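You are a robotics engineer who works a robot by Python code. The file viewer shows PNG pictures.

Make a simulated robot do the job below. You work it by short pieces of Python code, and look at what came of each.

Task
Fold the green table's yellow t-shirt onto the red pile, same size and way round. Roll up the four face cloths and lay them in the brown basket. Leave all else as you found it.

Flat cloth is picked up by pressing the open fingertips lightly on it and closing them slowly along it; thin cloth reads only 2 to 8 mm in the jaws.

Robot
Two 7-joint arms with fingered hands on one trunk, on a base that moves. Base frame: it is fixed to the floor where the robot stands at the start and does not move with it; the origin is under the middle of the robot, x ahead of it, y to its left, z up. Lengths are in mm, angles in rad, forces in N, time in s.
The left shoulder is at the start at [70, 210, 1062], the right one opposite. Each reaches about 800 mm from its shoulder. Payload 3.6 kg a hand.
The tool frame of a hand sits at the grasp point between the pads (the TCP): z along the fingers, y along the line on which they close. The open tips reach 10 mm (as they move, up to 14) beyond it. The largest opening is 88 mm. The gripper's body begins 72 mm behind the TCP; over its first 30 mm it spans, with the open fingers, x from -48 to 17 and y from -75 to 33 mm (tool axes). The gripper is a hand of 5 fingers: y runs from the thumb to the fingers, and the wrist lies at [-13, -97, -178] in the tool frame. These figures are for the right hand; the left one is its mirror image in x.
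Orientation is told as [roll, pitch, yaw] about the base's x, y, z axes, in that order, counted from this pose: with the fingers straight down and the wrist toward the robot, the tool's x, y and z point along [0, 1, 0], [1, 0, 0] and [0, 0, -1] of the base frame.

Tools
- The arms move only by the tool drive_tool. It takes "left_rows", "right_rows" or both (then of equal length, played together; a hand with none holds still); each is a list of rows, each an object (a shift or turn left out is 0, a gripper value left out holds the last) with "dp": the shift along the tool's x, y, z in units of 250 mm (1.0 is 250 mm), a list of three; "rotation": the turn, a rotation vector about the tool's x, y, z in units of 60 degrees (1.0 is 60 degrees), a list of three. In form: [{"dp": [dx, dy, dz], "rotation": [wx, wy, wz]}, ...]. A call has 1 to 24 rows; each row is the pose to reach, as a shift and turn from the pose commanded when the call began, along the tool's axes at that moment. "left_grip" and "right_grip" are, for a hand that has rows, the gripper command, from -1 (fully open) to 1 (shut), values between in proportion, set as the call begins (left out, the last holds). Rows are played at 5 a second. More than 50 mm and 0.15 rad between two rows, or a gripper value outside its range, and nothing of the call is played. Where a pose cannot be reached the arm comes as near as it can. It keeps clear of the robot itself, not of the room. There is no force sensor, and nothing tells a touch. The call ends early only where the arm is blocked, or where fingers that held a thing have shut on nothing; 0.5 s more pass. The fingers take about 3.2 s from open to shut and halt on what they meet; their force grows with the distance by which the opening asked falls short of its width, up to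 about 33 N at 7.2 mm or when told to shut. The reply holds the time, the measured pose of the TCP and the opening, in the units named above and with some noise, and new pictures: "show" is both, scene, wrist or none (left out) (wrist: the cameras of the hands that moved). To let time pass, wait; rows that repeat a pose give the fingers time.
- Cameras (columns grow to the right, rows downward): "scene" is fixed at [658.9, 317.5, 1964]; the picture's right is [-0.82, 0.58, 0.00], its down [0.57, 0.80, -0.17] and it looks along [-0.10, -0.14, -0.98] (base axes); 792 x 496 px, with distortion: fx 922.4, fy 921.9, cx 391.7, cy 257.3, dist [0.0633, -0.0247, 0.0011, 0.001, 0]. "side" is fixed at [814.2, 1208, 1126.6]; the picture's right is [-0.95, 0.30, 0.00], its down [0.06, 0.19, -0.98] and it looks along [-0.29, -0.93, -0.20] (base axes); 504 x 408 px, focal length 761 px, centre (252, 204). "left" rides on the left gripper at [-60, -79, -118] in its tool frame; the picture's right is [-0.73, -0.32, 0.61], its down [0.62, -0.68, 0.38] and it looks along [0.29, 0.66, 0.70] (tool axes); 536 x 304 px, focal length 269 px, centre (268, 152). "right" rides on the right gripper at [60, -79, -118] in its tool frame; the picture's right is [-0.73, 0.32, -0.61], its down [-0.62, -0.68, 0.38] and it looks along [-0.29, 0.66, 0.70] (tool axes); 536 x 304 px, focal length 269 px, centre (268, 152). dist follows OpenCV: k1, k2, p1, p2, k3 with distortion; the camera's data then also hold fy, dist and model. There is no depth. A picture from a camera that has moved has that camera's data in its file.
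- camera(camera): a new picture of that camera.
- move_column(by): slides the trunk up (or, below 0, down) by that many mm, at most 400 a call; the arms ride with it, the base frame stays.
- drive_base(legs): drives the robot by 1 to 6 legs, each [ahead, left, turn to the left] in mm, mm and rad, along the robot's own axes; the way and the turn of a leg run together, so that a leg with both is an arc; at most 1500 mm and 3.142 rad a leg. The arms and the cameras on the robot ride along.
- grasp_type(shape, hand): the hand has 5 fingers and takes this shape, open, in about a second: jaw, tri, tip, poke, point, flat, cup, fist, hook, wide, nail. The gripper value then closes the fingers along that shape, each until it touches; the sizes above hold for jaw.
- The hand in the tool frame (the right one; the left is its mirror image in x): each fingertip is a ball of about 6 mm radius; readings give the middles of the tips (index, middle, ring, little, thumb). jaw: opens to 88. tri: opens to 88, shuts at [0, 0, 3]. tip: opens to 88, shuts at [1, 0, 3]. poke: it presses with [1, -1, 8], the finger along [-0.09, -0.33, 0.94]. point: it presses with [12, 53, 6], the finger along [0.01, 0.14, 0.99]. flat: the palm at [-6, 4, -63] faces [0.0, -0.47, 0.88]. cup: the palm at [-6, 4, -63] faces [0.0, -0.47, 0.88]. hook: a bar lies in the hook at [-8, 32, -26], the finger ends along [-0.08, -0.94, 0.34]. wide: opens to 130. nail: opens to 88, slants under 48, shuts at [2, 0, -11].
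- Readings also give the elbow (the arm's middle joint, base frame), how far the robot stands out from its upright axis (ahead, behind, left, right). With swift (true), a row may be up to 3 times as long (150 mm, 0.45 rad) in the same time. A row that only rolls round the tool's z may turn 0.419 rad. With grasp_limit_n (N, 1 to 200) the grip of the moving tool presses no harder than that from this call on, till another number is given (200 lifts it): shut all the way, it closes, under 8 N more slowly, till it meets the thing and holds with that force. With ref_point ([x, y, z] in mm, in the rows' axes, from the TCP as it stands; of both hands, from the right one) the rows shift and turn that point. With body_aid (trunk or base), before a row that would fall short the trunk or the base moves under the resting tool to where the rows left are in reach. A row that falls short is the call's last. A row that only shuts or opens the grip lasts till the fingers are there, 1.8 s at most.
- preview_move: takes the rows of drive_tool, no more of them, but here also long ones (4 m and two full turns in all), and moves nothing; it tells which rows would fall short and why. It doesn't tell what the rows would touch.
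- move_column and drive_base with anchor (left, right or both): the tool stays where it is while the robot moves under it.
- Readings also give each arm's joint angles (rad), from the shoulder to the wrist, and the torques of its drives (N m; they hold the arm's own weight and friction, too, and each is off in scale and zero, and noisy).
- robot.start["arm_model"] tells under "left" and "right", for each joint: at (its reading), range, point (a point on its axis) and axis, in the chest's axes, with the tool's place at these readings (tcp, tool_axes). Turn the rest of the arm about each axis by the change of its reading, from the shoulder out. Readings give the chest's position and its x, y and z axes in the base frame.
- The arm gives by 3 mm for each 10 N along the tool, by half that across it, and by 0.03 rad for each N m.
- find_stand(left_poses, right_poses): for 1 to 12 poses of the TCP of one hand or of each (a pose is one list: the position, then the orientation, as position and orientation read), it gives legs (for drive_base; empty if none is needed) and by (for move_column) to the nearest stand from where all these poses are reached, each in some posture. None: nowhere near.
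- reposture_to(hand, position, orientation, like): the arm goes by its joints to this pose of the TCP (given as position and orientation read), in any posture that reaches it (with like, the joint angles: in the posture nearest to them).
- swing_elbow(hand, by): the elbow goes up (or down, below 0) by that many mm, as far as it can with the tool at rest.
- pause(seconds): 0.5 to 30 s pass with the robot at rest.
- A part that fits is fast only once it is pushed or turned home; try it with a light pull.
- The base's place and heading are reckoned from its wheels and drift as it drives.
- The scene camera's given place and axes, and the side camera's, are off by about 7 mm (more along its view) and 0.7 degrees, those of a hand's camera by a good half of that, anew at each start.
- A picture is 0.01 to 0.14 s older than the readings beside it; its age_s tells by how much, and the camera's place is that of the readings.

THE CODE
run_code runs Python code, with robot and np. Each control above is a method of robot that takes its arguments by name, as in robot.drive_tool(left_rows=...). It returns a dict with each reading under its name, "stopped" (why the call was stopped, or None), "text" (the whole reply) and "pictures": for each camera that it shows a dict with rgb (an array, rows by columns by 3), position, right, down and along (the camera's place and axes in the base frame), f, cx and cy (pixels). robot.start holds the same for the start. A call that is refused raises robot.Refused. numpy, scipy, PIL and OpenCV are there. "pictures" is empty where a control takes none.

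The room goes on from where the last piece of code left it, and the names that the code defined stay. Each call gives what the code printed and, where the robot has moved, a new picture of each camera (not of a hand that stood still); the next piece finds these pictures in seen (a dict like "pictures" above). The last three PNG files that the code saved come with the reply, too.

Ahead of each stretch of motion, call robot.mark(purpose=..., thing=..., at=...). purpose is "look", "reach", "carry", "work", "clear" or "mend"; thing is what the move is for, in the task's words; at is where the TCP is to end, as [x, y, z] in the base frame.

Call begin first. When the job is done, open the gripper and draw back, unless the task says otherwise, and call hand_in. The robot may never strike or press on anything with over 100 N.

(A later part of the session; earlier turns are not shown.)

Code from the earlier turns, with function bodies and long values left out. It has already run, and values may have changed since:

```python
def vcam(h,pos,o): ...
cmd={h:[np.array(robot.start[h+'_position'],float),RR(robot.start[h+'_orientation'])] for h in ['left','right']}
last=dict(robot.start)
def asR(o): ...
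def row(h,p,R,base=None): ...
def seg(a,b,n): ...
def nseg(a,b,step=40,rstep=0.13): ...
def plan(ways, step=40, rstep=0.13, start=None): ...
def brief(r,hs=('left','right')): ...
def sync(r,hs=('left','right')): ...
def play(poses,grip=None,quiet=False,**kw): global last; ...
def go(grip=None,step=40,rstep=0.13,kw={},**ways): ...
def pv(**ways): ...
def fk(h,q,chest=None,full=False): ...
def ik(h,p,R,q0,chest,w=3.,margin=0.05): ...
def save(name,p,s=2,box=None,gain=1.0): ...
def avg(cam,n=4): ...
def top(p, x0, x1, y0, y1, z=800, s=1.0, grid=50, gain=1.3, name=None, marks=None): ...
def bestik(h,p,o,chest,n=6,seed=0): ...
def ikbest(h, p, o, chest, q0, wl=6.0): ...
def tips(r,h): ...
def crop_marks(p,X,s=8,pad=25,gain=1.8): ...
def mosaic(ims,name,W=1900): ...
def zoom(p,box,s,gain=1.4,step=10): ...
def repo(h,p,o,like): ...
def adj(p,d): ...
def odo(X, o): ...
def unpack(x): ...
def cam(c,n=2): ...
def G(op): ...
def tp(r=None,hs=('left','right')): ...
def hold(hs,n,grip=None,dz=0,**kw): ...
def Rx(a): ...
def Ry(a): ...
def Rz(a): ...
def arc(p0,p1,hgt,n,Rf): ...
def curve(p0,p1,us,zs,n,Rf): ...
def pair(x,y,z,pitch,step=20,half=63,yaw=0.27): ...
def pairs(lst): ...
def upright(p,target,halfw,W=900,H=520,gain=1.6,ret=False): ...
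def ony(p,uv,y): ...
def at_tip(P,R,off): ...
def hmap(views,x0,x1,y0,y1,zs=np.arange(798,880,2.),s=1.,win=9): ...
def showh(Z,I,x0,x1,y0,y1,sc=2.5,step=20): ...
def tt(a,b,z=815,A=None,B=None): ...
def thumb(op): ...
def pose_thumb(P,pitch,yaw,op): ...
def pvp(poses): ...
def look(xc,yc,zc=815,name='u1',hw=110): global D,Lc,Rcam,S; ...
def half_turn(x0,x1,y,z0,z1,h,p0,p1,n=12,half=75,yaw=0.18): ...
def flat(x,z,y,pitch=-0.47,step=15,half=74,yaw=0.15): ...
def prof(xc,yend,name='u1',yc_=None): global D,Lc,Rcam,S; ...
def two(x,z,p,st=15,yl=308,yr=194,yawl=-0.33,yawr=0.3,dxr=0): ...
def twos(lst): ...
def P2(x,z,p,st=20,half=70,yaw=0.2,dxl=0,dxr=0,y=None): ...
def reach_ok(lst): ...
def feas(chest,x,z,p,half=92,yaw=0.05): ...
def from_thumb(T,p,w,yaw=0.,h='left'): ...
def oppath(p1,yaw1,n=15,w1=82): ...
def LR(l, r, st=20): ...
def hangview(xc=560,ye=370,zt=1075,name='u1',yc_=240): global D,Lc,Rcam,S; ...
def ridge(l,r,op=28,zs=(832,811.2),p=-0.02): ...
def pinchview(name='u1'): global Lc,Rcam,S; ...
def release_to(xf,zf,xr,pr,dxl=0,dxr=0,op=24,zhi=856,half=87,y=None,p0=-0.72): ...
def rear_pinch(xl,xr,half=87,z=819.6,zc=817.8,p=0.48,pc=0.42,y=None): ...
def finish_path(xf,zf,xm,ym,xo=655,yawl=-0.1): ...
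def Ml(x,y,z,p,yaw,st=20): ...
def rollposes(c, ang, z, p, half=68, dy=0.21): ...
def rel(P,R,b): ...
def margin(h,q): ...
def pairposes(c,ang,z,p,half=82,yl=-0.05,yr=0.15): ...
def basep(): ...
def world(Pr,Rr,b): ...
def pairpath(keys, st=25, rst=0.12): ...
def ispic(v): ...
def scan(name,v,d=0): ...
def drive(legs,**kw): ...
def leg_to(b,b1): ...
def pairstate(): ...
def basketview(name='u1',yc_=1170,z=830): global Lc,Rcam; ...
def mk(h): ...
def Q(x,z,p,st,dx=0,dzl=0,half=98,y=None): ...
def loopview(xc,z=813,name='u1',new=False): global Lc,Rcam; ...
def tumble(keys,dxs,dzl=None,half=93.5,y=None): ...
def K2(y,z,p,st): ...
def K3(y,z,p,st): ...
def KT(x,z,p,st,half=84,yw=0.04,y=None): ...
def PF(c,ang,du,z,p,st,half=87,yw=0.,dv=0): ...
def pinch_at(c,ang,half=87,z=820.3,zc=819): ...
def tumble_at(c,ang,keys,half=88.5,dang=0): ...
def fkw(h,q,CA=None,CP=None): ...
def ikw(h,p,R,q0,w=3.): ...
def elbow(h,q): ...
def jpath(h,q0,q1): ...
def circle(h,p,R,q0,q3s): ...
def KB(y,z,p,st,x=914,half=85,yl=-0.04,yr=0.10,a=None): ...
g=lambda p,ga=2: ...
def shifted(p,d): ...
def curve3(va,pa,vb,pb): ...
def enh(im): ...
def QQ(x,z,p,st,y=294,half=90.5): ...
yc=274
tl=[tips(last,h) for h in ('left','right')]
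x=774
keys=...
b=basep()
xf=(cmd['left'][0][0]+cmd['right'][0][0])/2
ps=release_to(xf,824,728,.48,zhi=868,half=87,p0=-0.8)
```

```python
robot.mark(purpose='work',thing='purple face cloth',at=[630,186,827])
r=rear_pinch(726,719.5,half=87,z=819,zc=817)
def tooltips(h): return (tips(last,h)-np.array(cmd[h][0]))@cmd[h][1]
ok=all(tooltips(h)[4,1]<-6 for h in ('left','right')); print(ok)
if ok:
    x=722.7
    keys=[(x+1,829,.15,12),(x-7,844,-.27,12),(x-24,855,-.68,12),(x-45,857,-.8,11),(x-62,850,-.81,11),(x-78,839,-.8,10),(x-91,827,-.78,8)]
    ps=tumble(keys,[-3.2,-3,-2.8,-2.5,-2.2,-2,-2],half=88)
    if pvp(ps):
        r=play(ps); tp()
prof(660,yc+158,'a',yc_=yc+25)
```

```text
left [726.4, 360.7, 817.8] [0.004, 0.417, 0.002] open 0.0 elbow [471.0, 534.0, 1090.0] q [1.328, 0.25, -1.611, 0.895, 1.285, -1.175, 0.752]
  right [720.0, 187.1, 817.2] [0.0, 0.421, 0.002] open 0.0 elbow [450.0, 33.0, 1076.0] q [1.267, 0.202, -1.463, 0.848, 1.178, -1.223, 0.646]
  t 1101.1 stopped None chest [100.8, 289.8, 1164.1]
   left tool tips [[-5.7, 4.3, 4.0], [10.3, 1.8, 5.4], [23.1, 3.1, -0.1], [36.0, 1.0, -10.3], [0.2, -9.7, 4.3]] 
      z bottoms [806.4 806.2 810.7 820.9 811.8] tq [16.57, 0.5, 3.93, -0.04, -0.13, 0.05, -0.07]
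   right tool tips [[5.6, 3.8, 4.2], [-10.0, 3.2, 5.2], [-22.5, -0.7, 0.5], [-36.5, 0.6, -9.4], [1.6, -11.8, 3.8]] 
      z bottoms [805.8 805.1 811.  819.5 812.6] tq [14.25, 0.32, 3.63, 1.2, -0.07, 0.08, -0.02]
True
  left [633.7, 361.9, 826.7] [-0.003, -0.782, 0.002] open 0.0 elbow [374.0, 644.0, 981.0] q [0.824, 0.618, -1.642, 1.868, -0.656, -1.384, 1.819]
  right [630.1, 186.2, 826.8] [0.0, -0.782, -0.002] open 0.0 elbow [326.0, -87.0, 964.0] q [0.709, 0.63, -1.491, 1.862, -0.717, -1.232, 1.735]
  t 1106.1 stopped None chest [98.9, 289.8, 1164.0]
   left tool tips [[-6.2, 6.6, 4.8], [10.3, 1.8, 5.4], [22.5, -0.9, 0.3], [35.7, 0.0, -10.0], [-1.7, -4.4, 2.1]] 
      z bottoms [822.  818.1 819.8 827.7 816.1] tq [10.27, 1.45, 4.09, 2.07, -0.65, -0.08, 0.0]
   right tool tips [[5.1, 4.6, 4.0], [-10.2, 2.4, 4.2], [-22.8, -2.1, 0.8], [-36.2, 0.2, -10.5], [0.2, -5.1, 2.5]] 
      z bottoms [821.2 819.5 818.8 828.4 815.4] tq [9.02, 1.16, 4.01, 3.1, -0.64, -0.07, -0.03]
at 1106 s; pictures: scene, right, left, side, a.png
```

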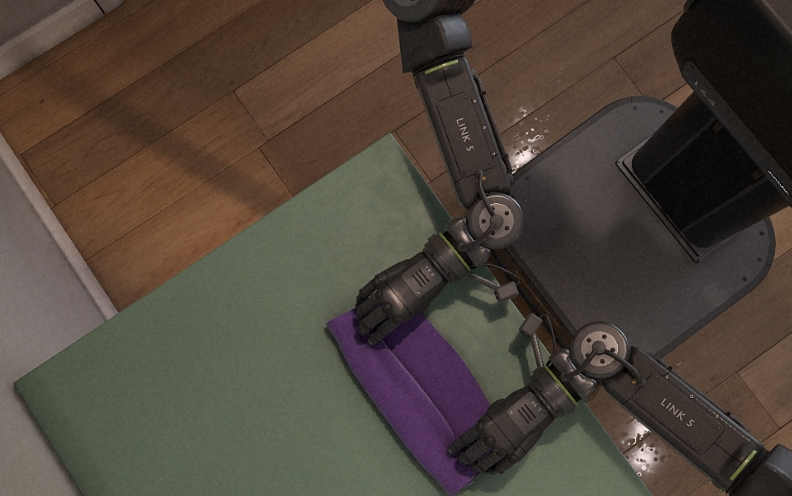

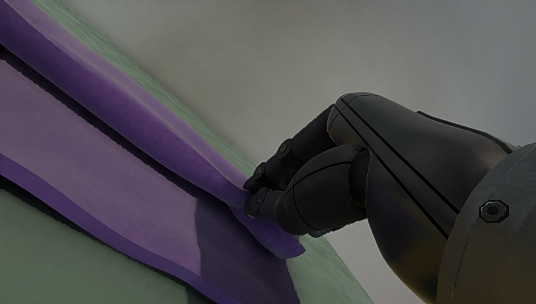

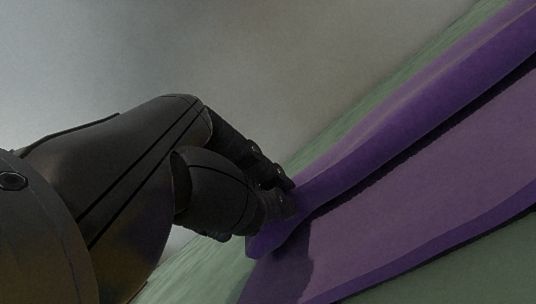

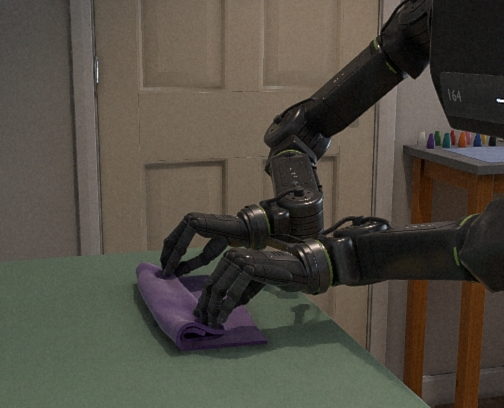

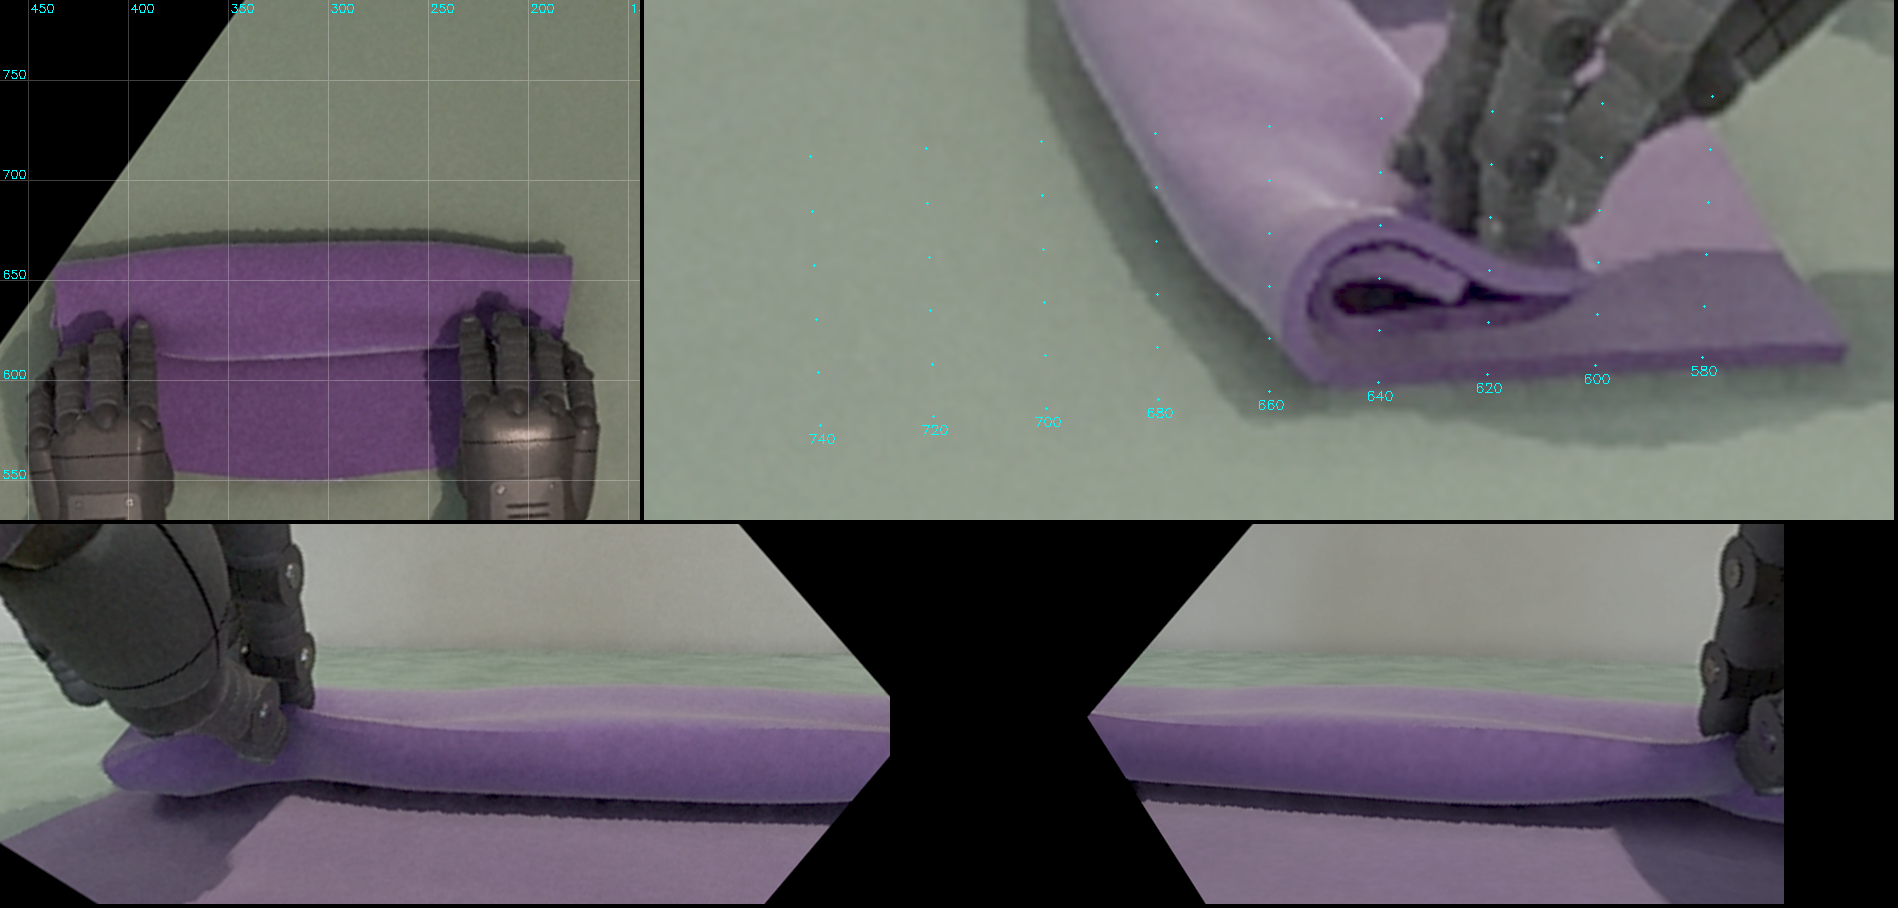

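```python
robot.mark(purpose='reach',thing='purple face cloth',at=[678,187,865])
b=basep();drive([leg_to(b,(b[0]-55,b[1]+2,b[2]))],anchor='both')
print(cmd['left'][0],cmd['right'][0])
def release2(xf,zf,xr,p0,zhi=872,half=87):
    k=dict(half=half,yaw=0.0)
    h0=(cmd['left'][0][1]-cmd['right'][0][1])/2;y0=(cmd['left'][0][1]+cmd['right'][0][1])/2
    k0=dict(half=h0,yaw=0.0,y=y0,dxl=cmd['left'][0][0]-xf,dxr=cmd['right'][0][0]-xf)
    return plan(twos([P2(xf-3,zf+4,p0,1.7,**k0),P2(xf-16,zf+10,p0+0.05,6,**k0),P2(xf-12,zhi-8,-0.45,14,**k0),P2((xf+xr)/2,zhi+2,0.0,15,**k),P2(xr+3,zhi-6,.48,15,**k)]),rstep=0.14)
xf=(cmd['left'][0][0]+cmd['right'][0][0])/2
ps=release2(xf,827,673,-0.78)
if pvp(ps):
    r=play(ps,{'left':G(26),'right':G(26)})
prof(660,yc+158,'a',yc_=yc+25)
loopview(655,818,'b')
```

```text
base [44.4, 293.4, -0.038] stopped None t 1108.3
[633.9 361.8 827.1] [630.4 185.5 827. ]
  left [677.0, 360.7, 865.9] [-0.003, 0.48, -0.003] open 28.1 elbow [422.0, 526.0, 1109.0] q [1.388, 0.218, -1.529, 0.826, 1.333, -1.316, 0.668]
  right [676.8, 187.2, 865.3] [0.0, 0.48, 0.0] open 26.9 elbow [404.0, 53.0, 1105.0] q [1.367, 0.14, -1.456, 0.71, 1.285, -1.326, 0.543]
  t 1112.7 stopped None chest [46.1, 292.0, 1163.7]
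at 1113 s; pictures: scene, right, left, side, a.png, b.png
```

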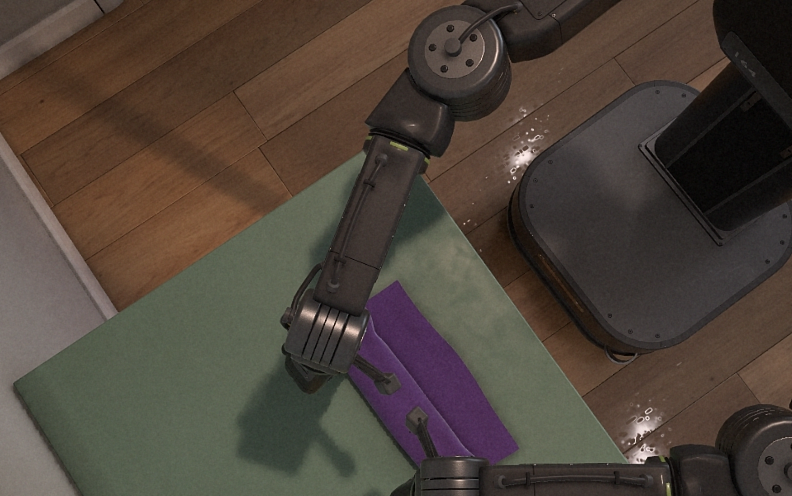

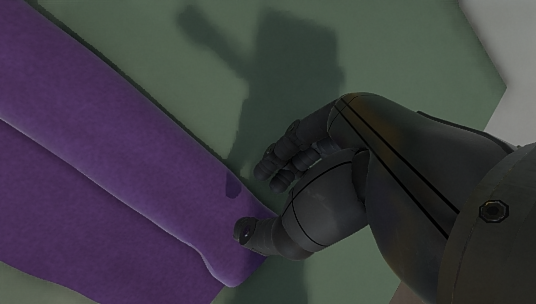

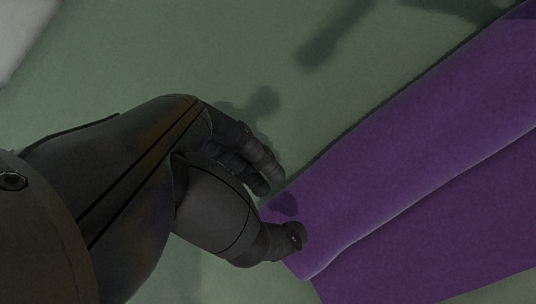

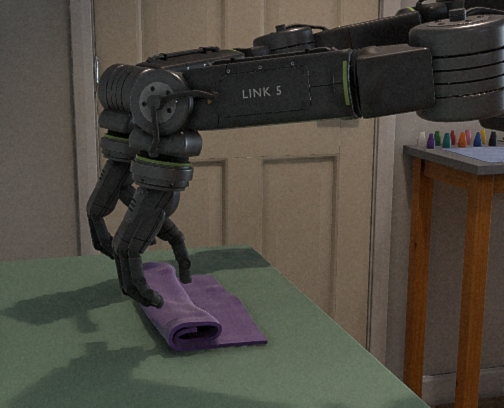

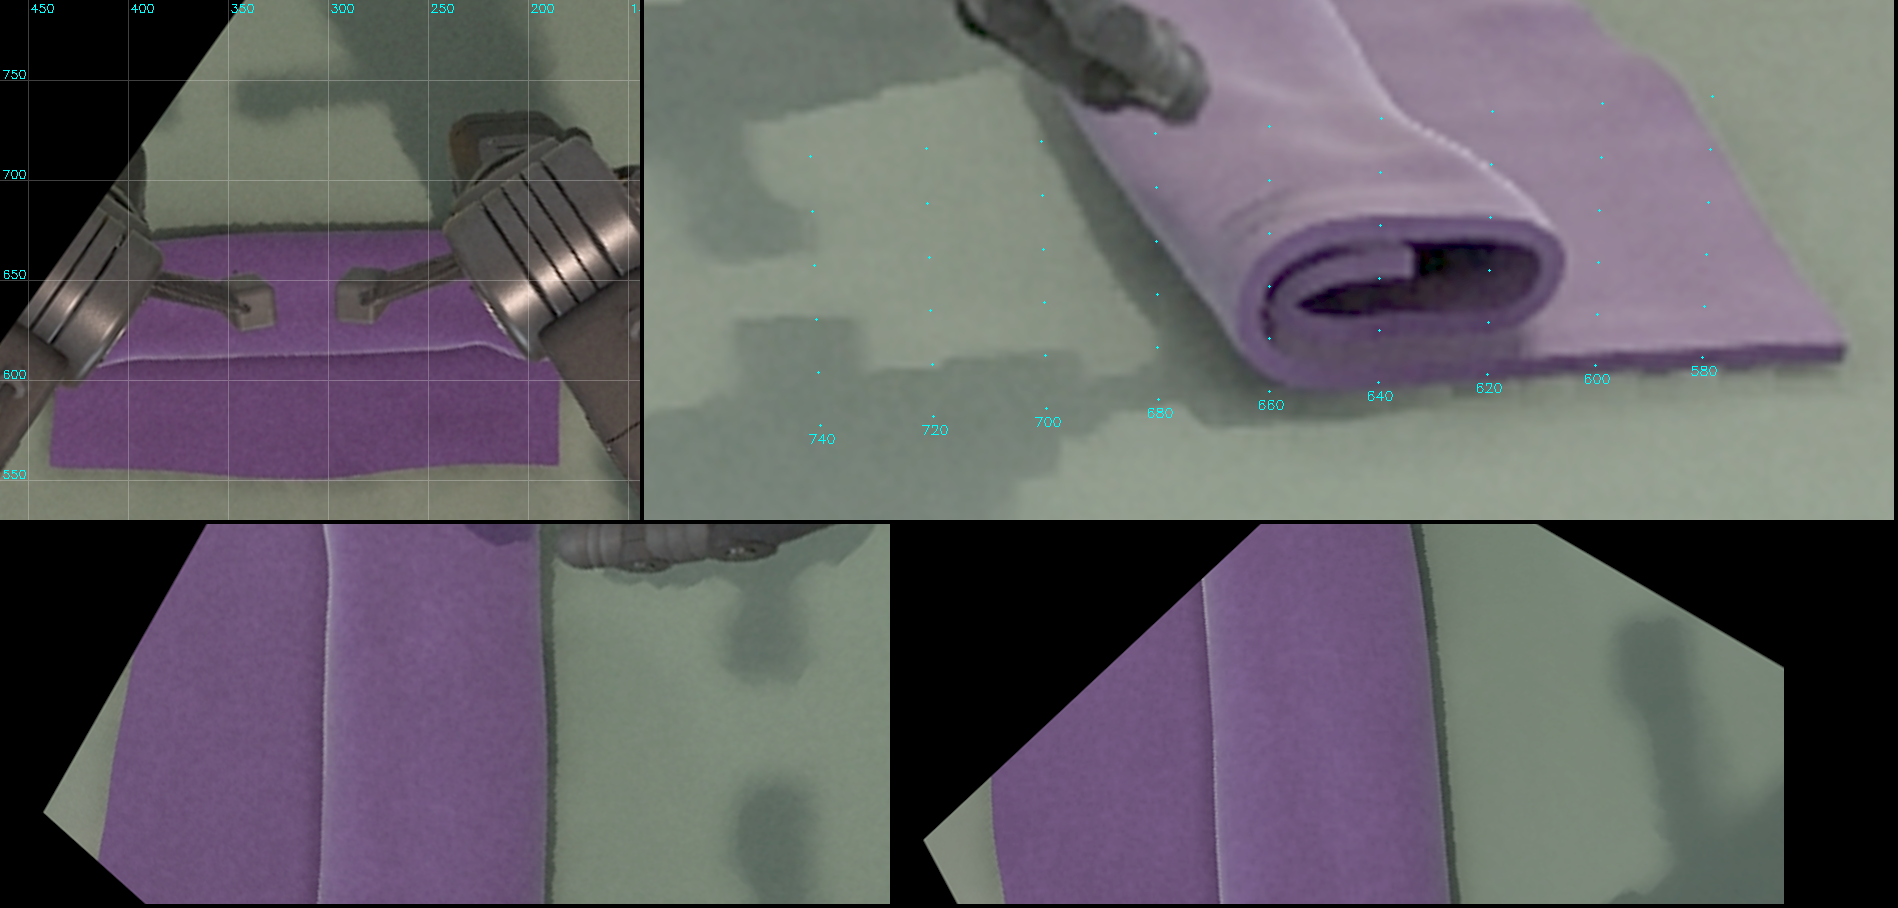

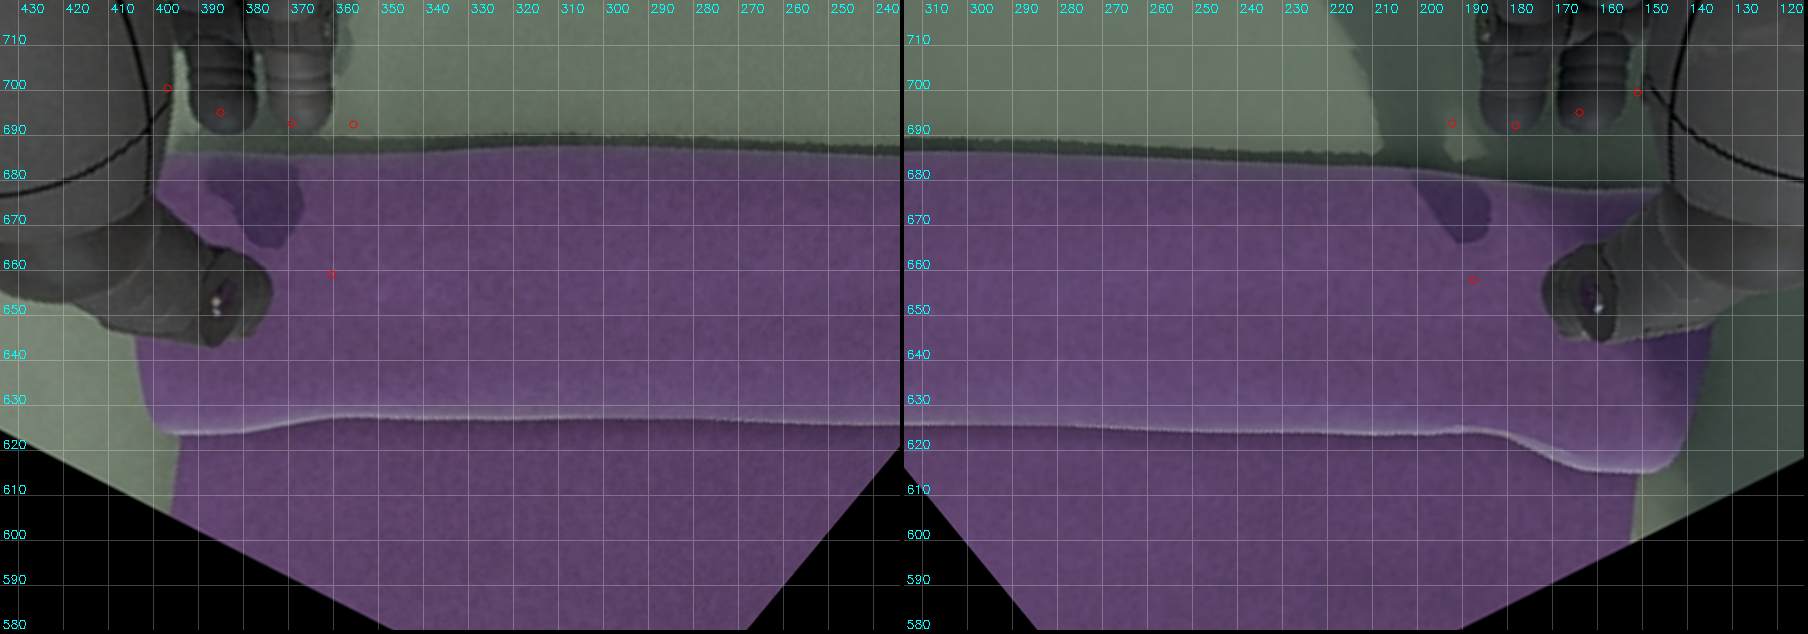

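```python
robot.mark(purpose='work',thing='purple face cloth',at=[586,186,828])
r=rear_pinch(679,674,half=87,z=819,zc=817)
ok=all(tooltips(h)[4,1]<-6 for h in ('left','right')); print(ok)
if ok:
    x=676.5
    keys=[(x+1,829,.15,12),(x-7,844,-.27,12),(x-24,855,-.68,12),(x-45,857,-.8,11),(x-62,850,-.81,11),(x-77,840,-.8,10),(x-90,828,-.79,8)]
    ps=tumble(keys,[-2.5,-2.4,-2.2,-2,-1.8,-1.5,-1.5],half=88)
    if pvp(ps):
        r=play(ps); tp()
prof(620,yc+158,'a',yc_=yc+25)
```

```text
left [679.2, 361.1, 817.3] [0.0, 0.422, -0.002] open 0.4 elbow [416.0, 524.0, 1084.0] q [1.304, 0.209, -1.543, 0.81, 1.251, -1.192, 0.693]
  right [673.7, 186.6, 817.3] [-0.002, 0.422, 0.0] open 0.0 elbow [397.0, 46.0, 1078.0] q [1.279, 0.166, -1.471, 0.759, 1.206, -1.21, 0.597]
  t 1116.5 stopped None chest [45.9, 292.0, 1163.7]
   left tool tips [[-4.5, 5.3, 4.1], [9.9, 2.8, 4.8], [23.5, 0.2, 1.4], [35.8, 1.1, -10.8], [0.1, -16.2, 3.1]] 
      z bottoms [805.4 805.8 809.9 820.7 815.1] tq [16.05, 1.21, 3.19, -0.07, -0.19, -0.08, -0.09]
   right tool tips [[5.3, 2.0, 4.9], [-10.1, 1.7, 4.4], [-22.8, 2.4, -0.1], [-35.8, 0.1, -10.7], [-0.1, -16.7, 2.7]] 
      z bottoms [806.  806.6 810.4 821.1 815.7] tq [13.85, 0.78, 3.2, 0.7, -0.23, -0.08, -0.07]
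True
  left [587.0, 361.4, 829.6] [-0.005, -0.791, 0.002] open 0.0 elbow [312.0, 644.0, 971.0] q [0.768, 0.609, -1.553, 1.847, -0.682, -1.335, 1.777]
  right [584.5, 185.8, 827.8] [0.007, -0.792, 0.0] open 0.0 elbow [280.0, -85.0, 972.0] q [0.756, 0.632, -1.531, 1.836, -0.707, -1.222, 1.778]
  t 1121.7 stopped None chest [43.8, 291.9, 1163.6]
   left tool tips [[-5.9, 5.0, 3.6], [7.9, 1.1, 3.4], [22.8, -0.8, 0.1], [35.8, 1.1, -10.8], [-1.1, -7.2, 0.9]] 
      z bottoms [824.6 822.  822.9 831.9 817.9] tq [8.21, 2.53, 2.64, 1.69, 0.1, -0.19, -0.15]
   right tool tips [[7.1, 5.1, 3.9], [-8.8, 4.4, 5.3], [-24.3, -0.5, -0.3], [-35.8, 0.1, -10.7], [2.2, -7.2, 1.9]] 
      z bottoms [822.7 821.2 821.5 829.2 815.4] tq [9.49, 1.77, 5.03, 2.43, -0.61, -0.28, -0.06]
at 1122 s; pictures: scene, right, left, side, a.png
```

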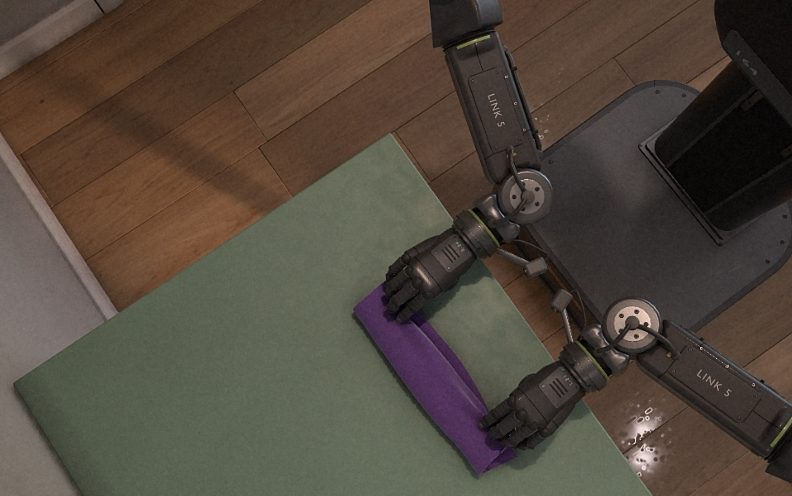

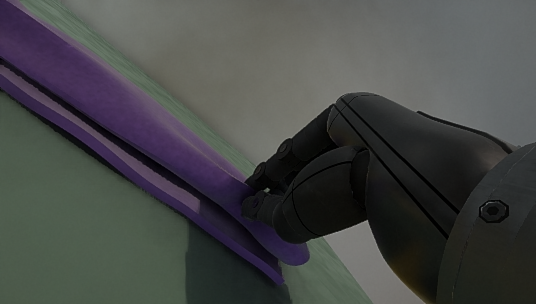

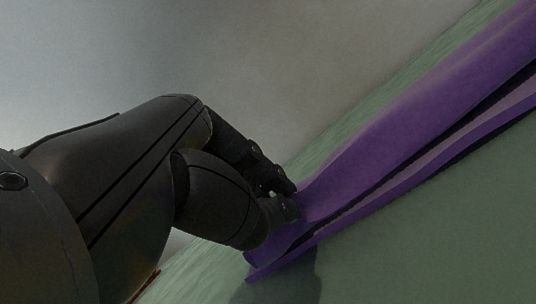

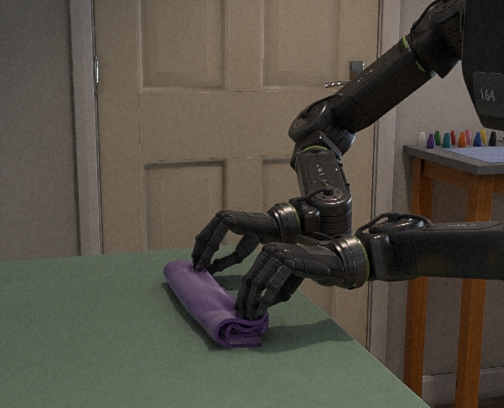

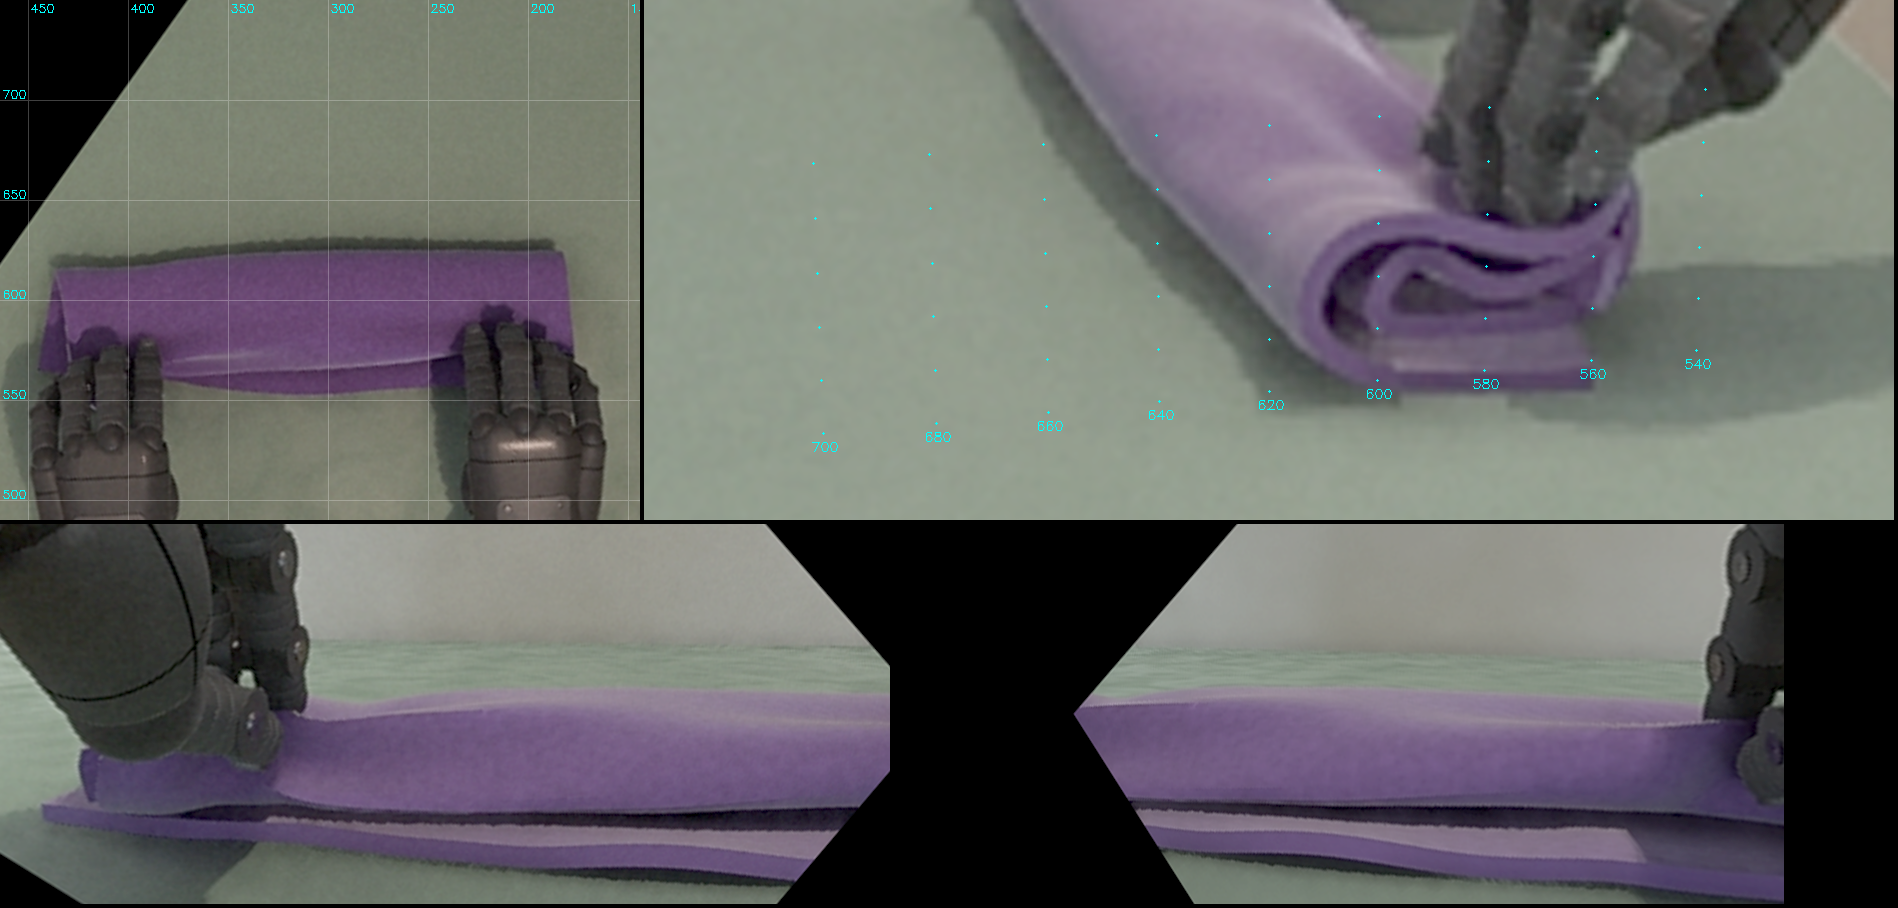

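```python
robot.mark(purpose='reach',thing='purple face cloth',at=[634,187,868])
b=basep();drive([leg_to(b,(b[0]-42,b[1]+1.5,b[2]))],anchor='both')
print(cmd['left'][0],cmd['right'][0])
xf=(cmd['left'][0][0]+cmd['right'][0][0])/2
ps=release2(xf,828.5,631,-0.79,zhi=875)
if pvp(ps):
    r=play(ps,{'left':G(26),'right':G(26)})
prof(610,yc+158,'a',yc_=yc+25)
loopview(610,819,'b')
```

```text
base [1.4, 293.0, -0.042] stopped None t 1123.4
[586.7 361.1 828.9] [585.7 185.3 828. ]
  left [634.6, 360.8, 868.4] [0.002, 0.482, 0.005] open 27.3 elbow [379.0, 526.0, 1106.0] q [1.372, 0.216, -1.48, 0.831, 1.286, -1.344, 0.675]
  right [634.1, 187.2, 868.7] [0.002, 0.48, 0.002] open 26.9 elbow [362.0, 52.0, 1106.0] q [1.37, 0.148, -1.454, 0.726, 1.286, -1.333, 0.546]
  t 1128.1 stopped None chest [4.2, 293.7, 1164.1]
at 1128 s; pictures: scene, right, left, side, a.png, b.png
```

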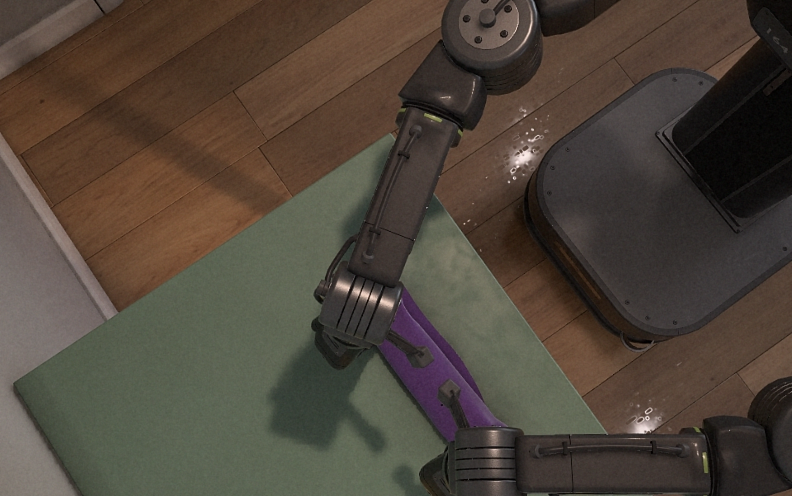

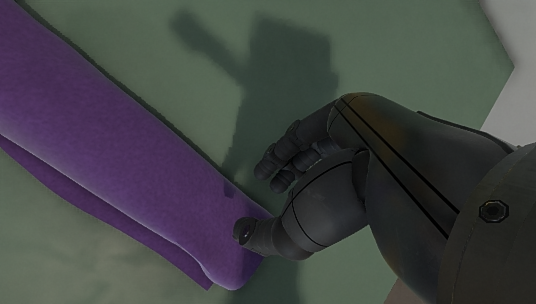

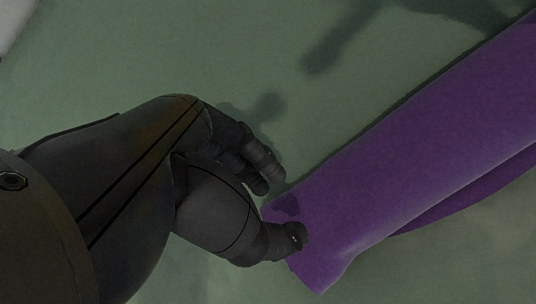

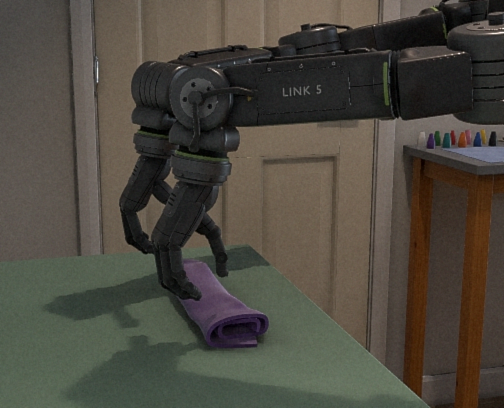

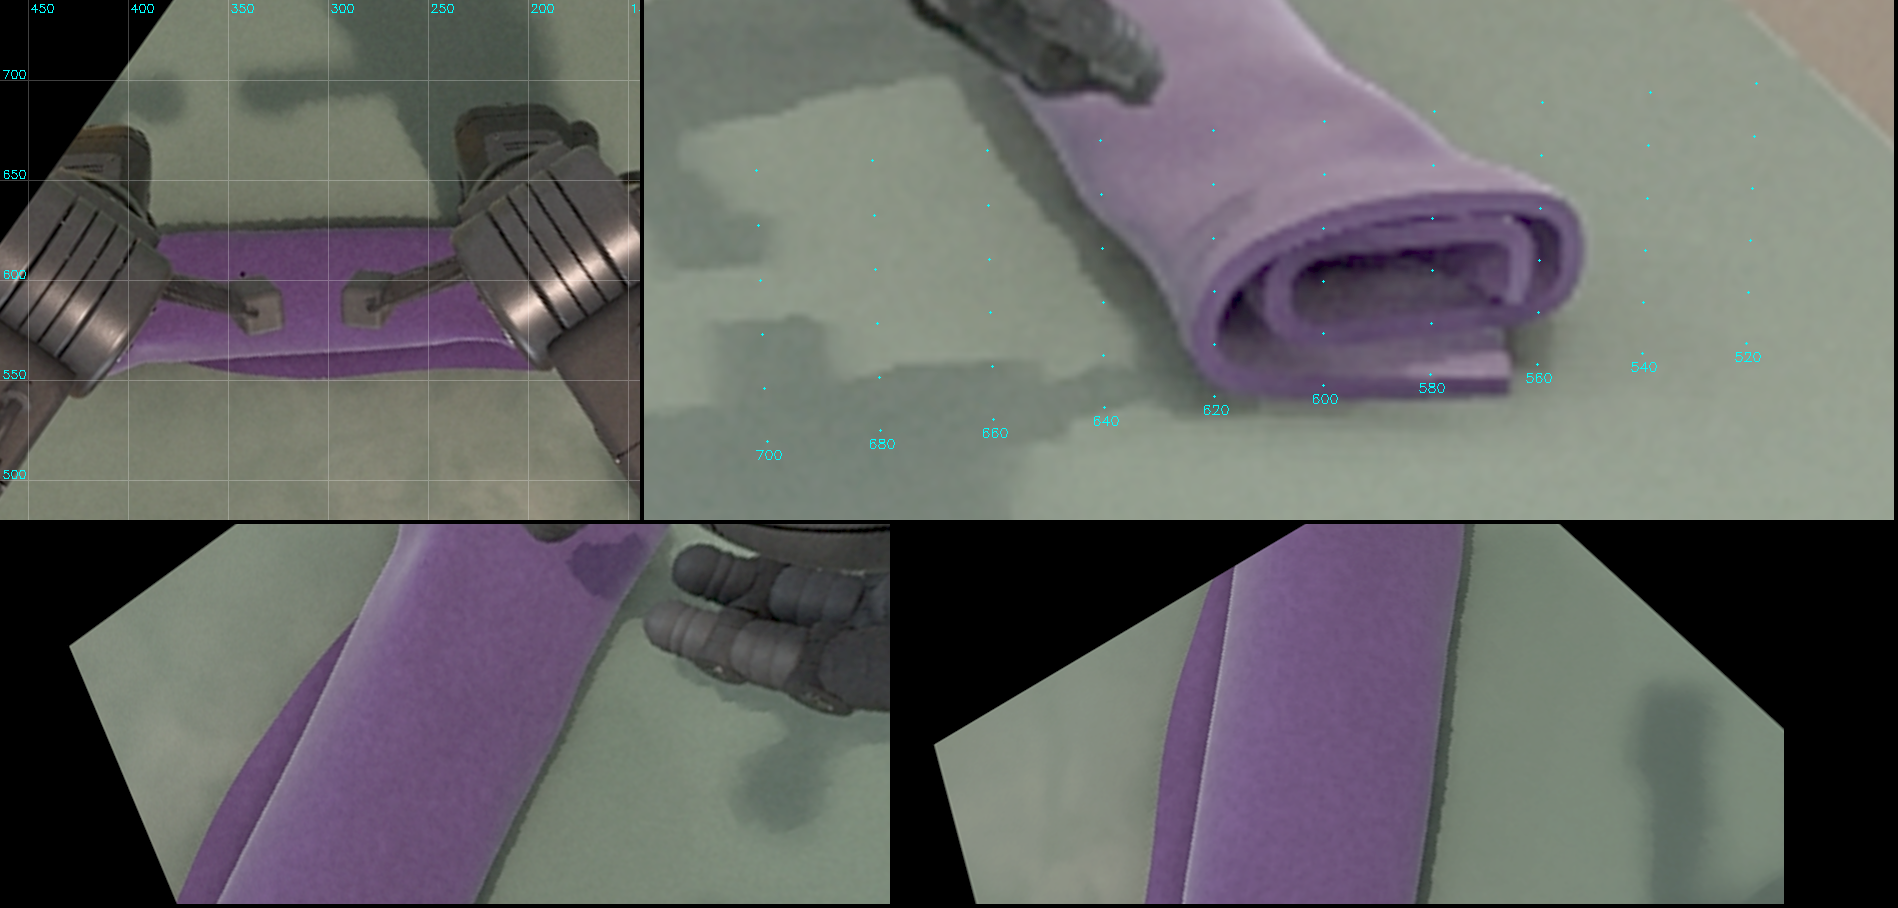

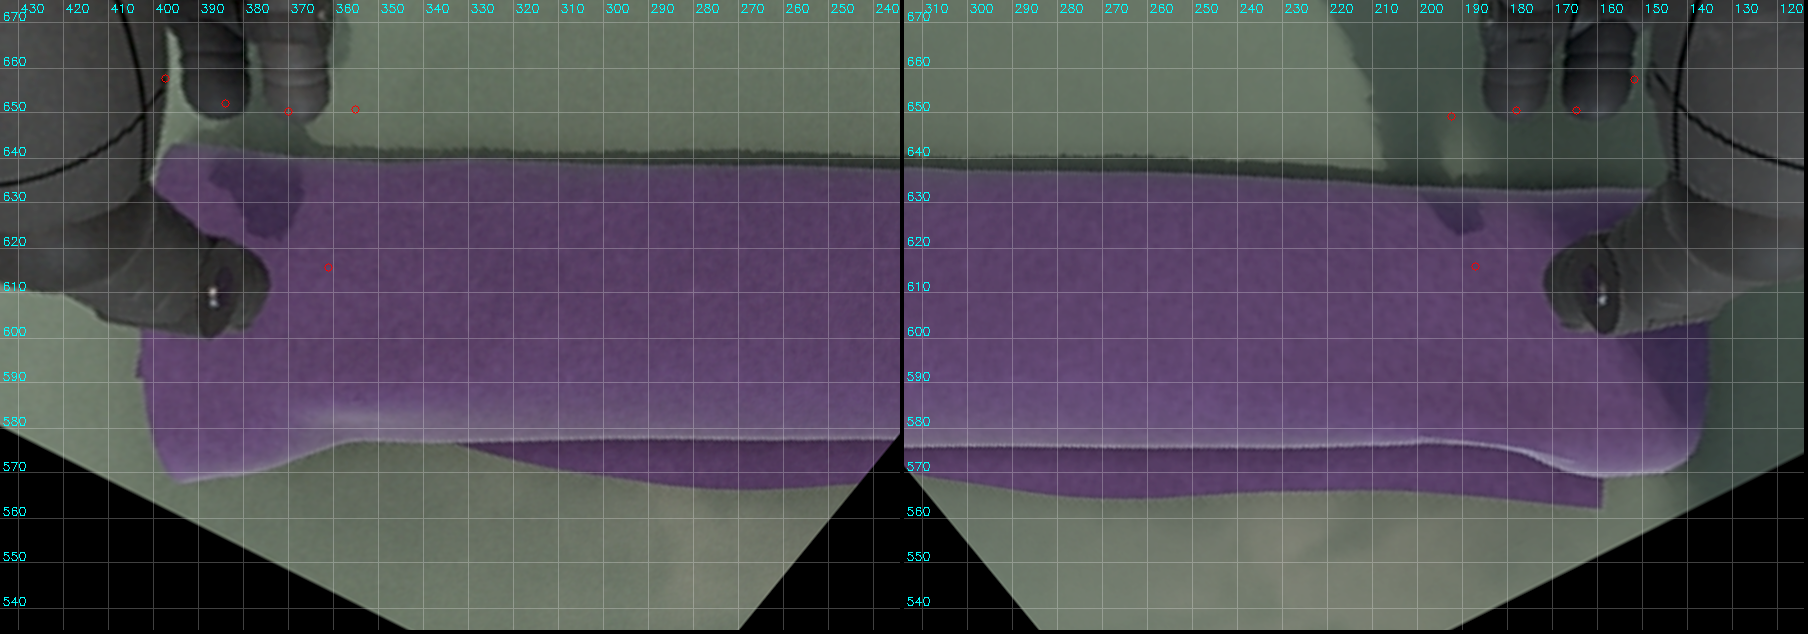

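```python
robot.mark(purpose='work',thing='purple face cloth',at=[542,186,829])
r=rear_pinch(633,627,half=87,z=819,zc=817)
ok=all(tooltips(h)[4,1]<-6 for h in ('left','right')); print(ok)
if ok:
    x=630
    keys=[(x+1,829,.15,12),(x-7,843,-.27,12),(x-23,854,-.68,12),(x-42,856,-.8,11),(x-58,850,-.81,11),(x-72,840,-.8,10),(x-84,829,-.79,8)]
    ps=tumble(keys,[-3,-3.2,-3.6,-4,-4.3,-4.7,-5],half=88)
    if pvp(ps):
        r=play(ps); tp()
prof(580,yc+158,'a',yc_=yc+25)
```

```text
left [633.8, 360.7, 817.6] [0.002, 0.424, 0.002] open 0.0 elbow [375.0, 527.0, 1087.0] q [1.319, 0.218, -1.581, 0.836, 1.279, -1.187, 0.719]
  right [626.4, 187.3, 818.1] [0.002, 0.422, 0.002] open 1.6 elbow [354.0, 39.0, 1078.0] q [1.278, 0.194, -1.475, 0.817, 1.201, -1.215, 0.625]
  t 1131.5 stopped None chest [3.6, 293.7, 1163.7]
   left tool tips [[-5.0, 3.1, 4.2], [8.5, 1.2, 4.1], [24.5, 1.0, 0.2], [37.1, 0.4, -10.4], [-1.6, -14.6, 4.1]] 
      z bottoms [806.5 807.4 811.1 821.  813.9] tq [15.09, 0.81, 2.85, -0.05, -0.23, -0.05, -0.06]
   right tool tips [[5.5, 0.2, 3.2], [-8.0, 1.8, 3.0], [-24.4, -0.9, 0.4], [-36.4, 1.3, -9.6], [-2.2, -15.6, 3.4]] 
      z bottoms [809.1 808.6 812.1 820.3 815.4] tq [13.99, 1.06, 3.32, 0.74, -0.33, 0.0, -0.03]
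True
  left [551.3, 361.8, 828.3] [-0.004, -0.789, -0.002] open 0.0 elbow [278.0, 643.0, 977.0] q [0.808, 0.6, -1.592, 1.826, -0.66, -1.34, 1.801]
  right [540.8, 186.0, 829.4] [0.005, -0.796, -0.004] open 0.0 elbow [237.0, -85.0, 973.0] q [0.759, 0.635, -1.538, 1.847, -0.71, -1.234, 1.78]
  t 1135.8 stopped None chest [2.4, 293.6, 1163.6]
   left tool tips [[-5.0, 6.3, 5.2], [9.3, 3.9, 6.7], [23.8, -0.9, 1.4], [37.1, 0.4, -10.4], [-1.4, -6.8, 2.0]] 
      z bottoms [823.1 820.3 820.6 829.8 816.1] tq [10.23, 1.59, 4.14, 2.01, -0.63, -0.27, -0.04]
   right tool tips [[5.7, 4.0, 4.2], [-10.1, 2.7, 5.8], [-24.4, -0.9, 0.4], [-35.9, -0.2, -9.8], [-1.8, -9.2, 1.5]] 
      z bottoms [823.3 821.2 822.4 830.  815.8] tq [8.44, 2.52, 3.61, 3.32, -0.6, -0.26, 0.03]
at 1136 s; pictures: scene, right, left, side, a.png
```

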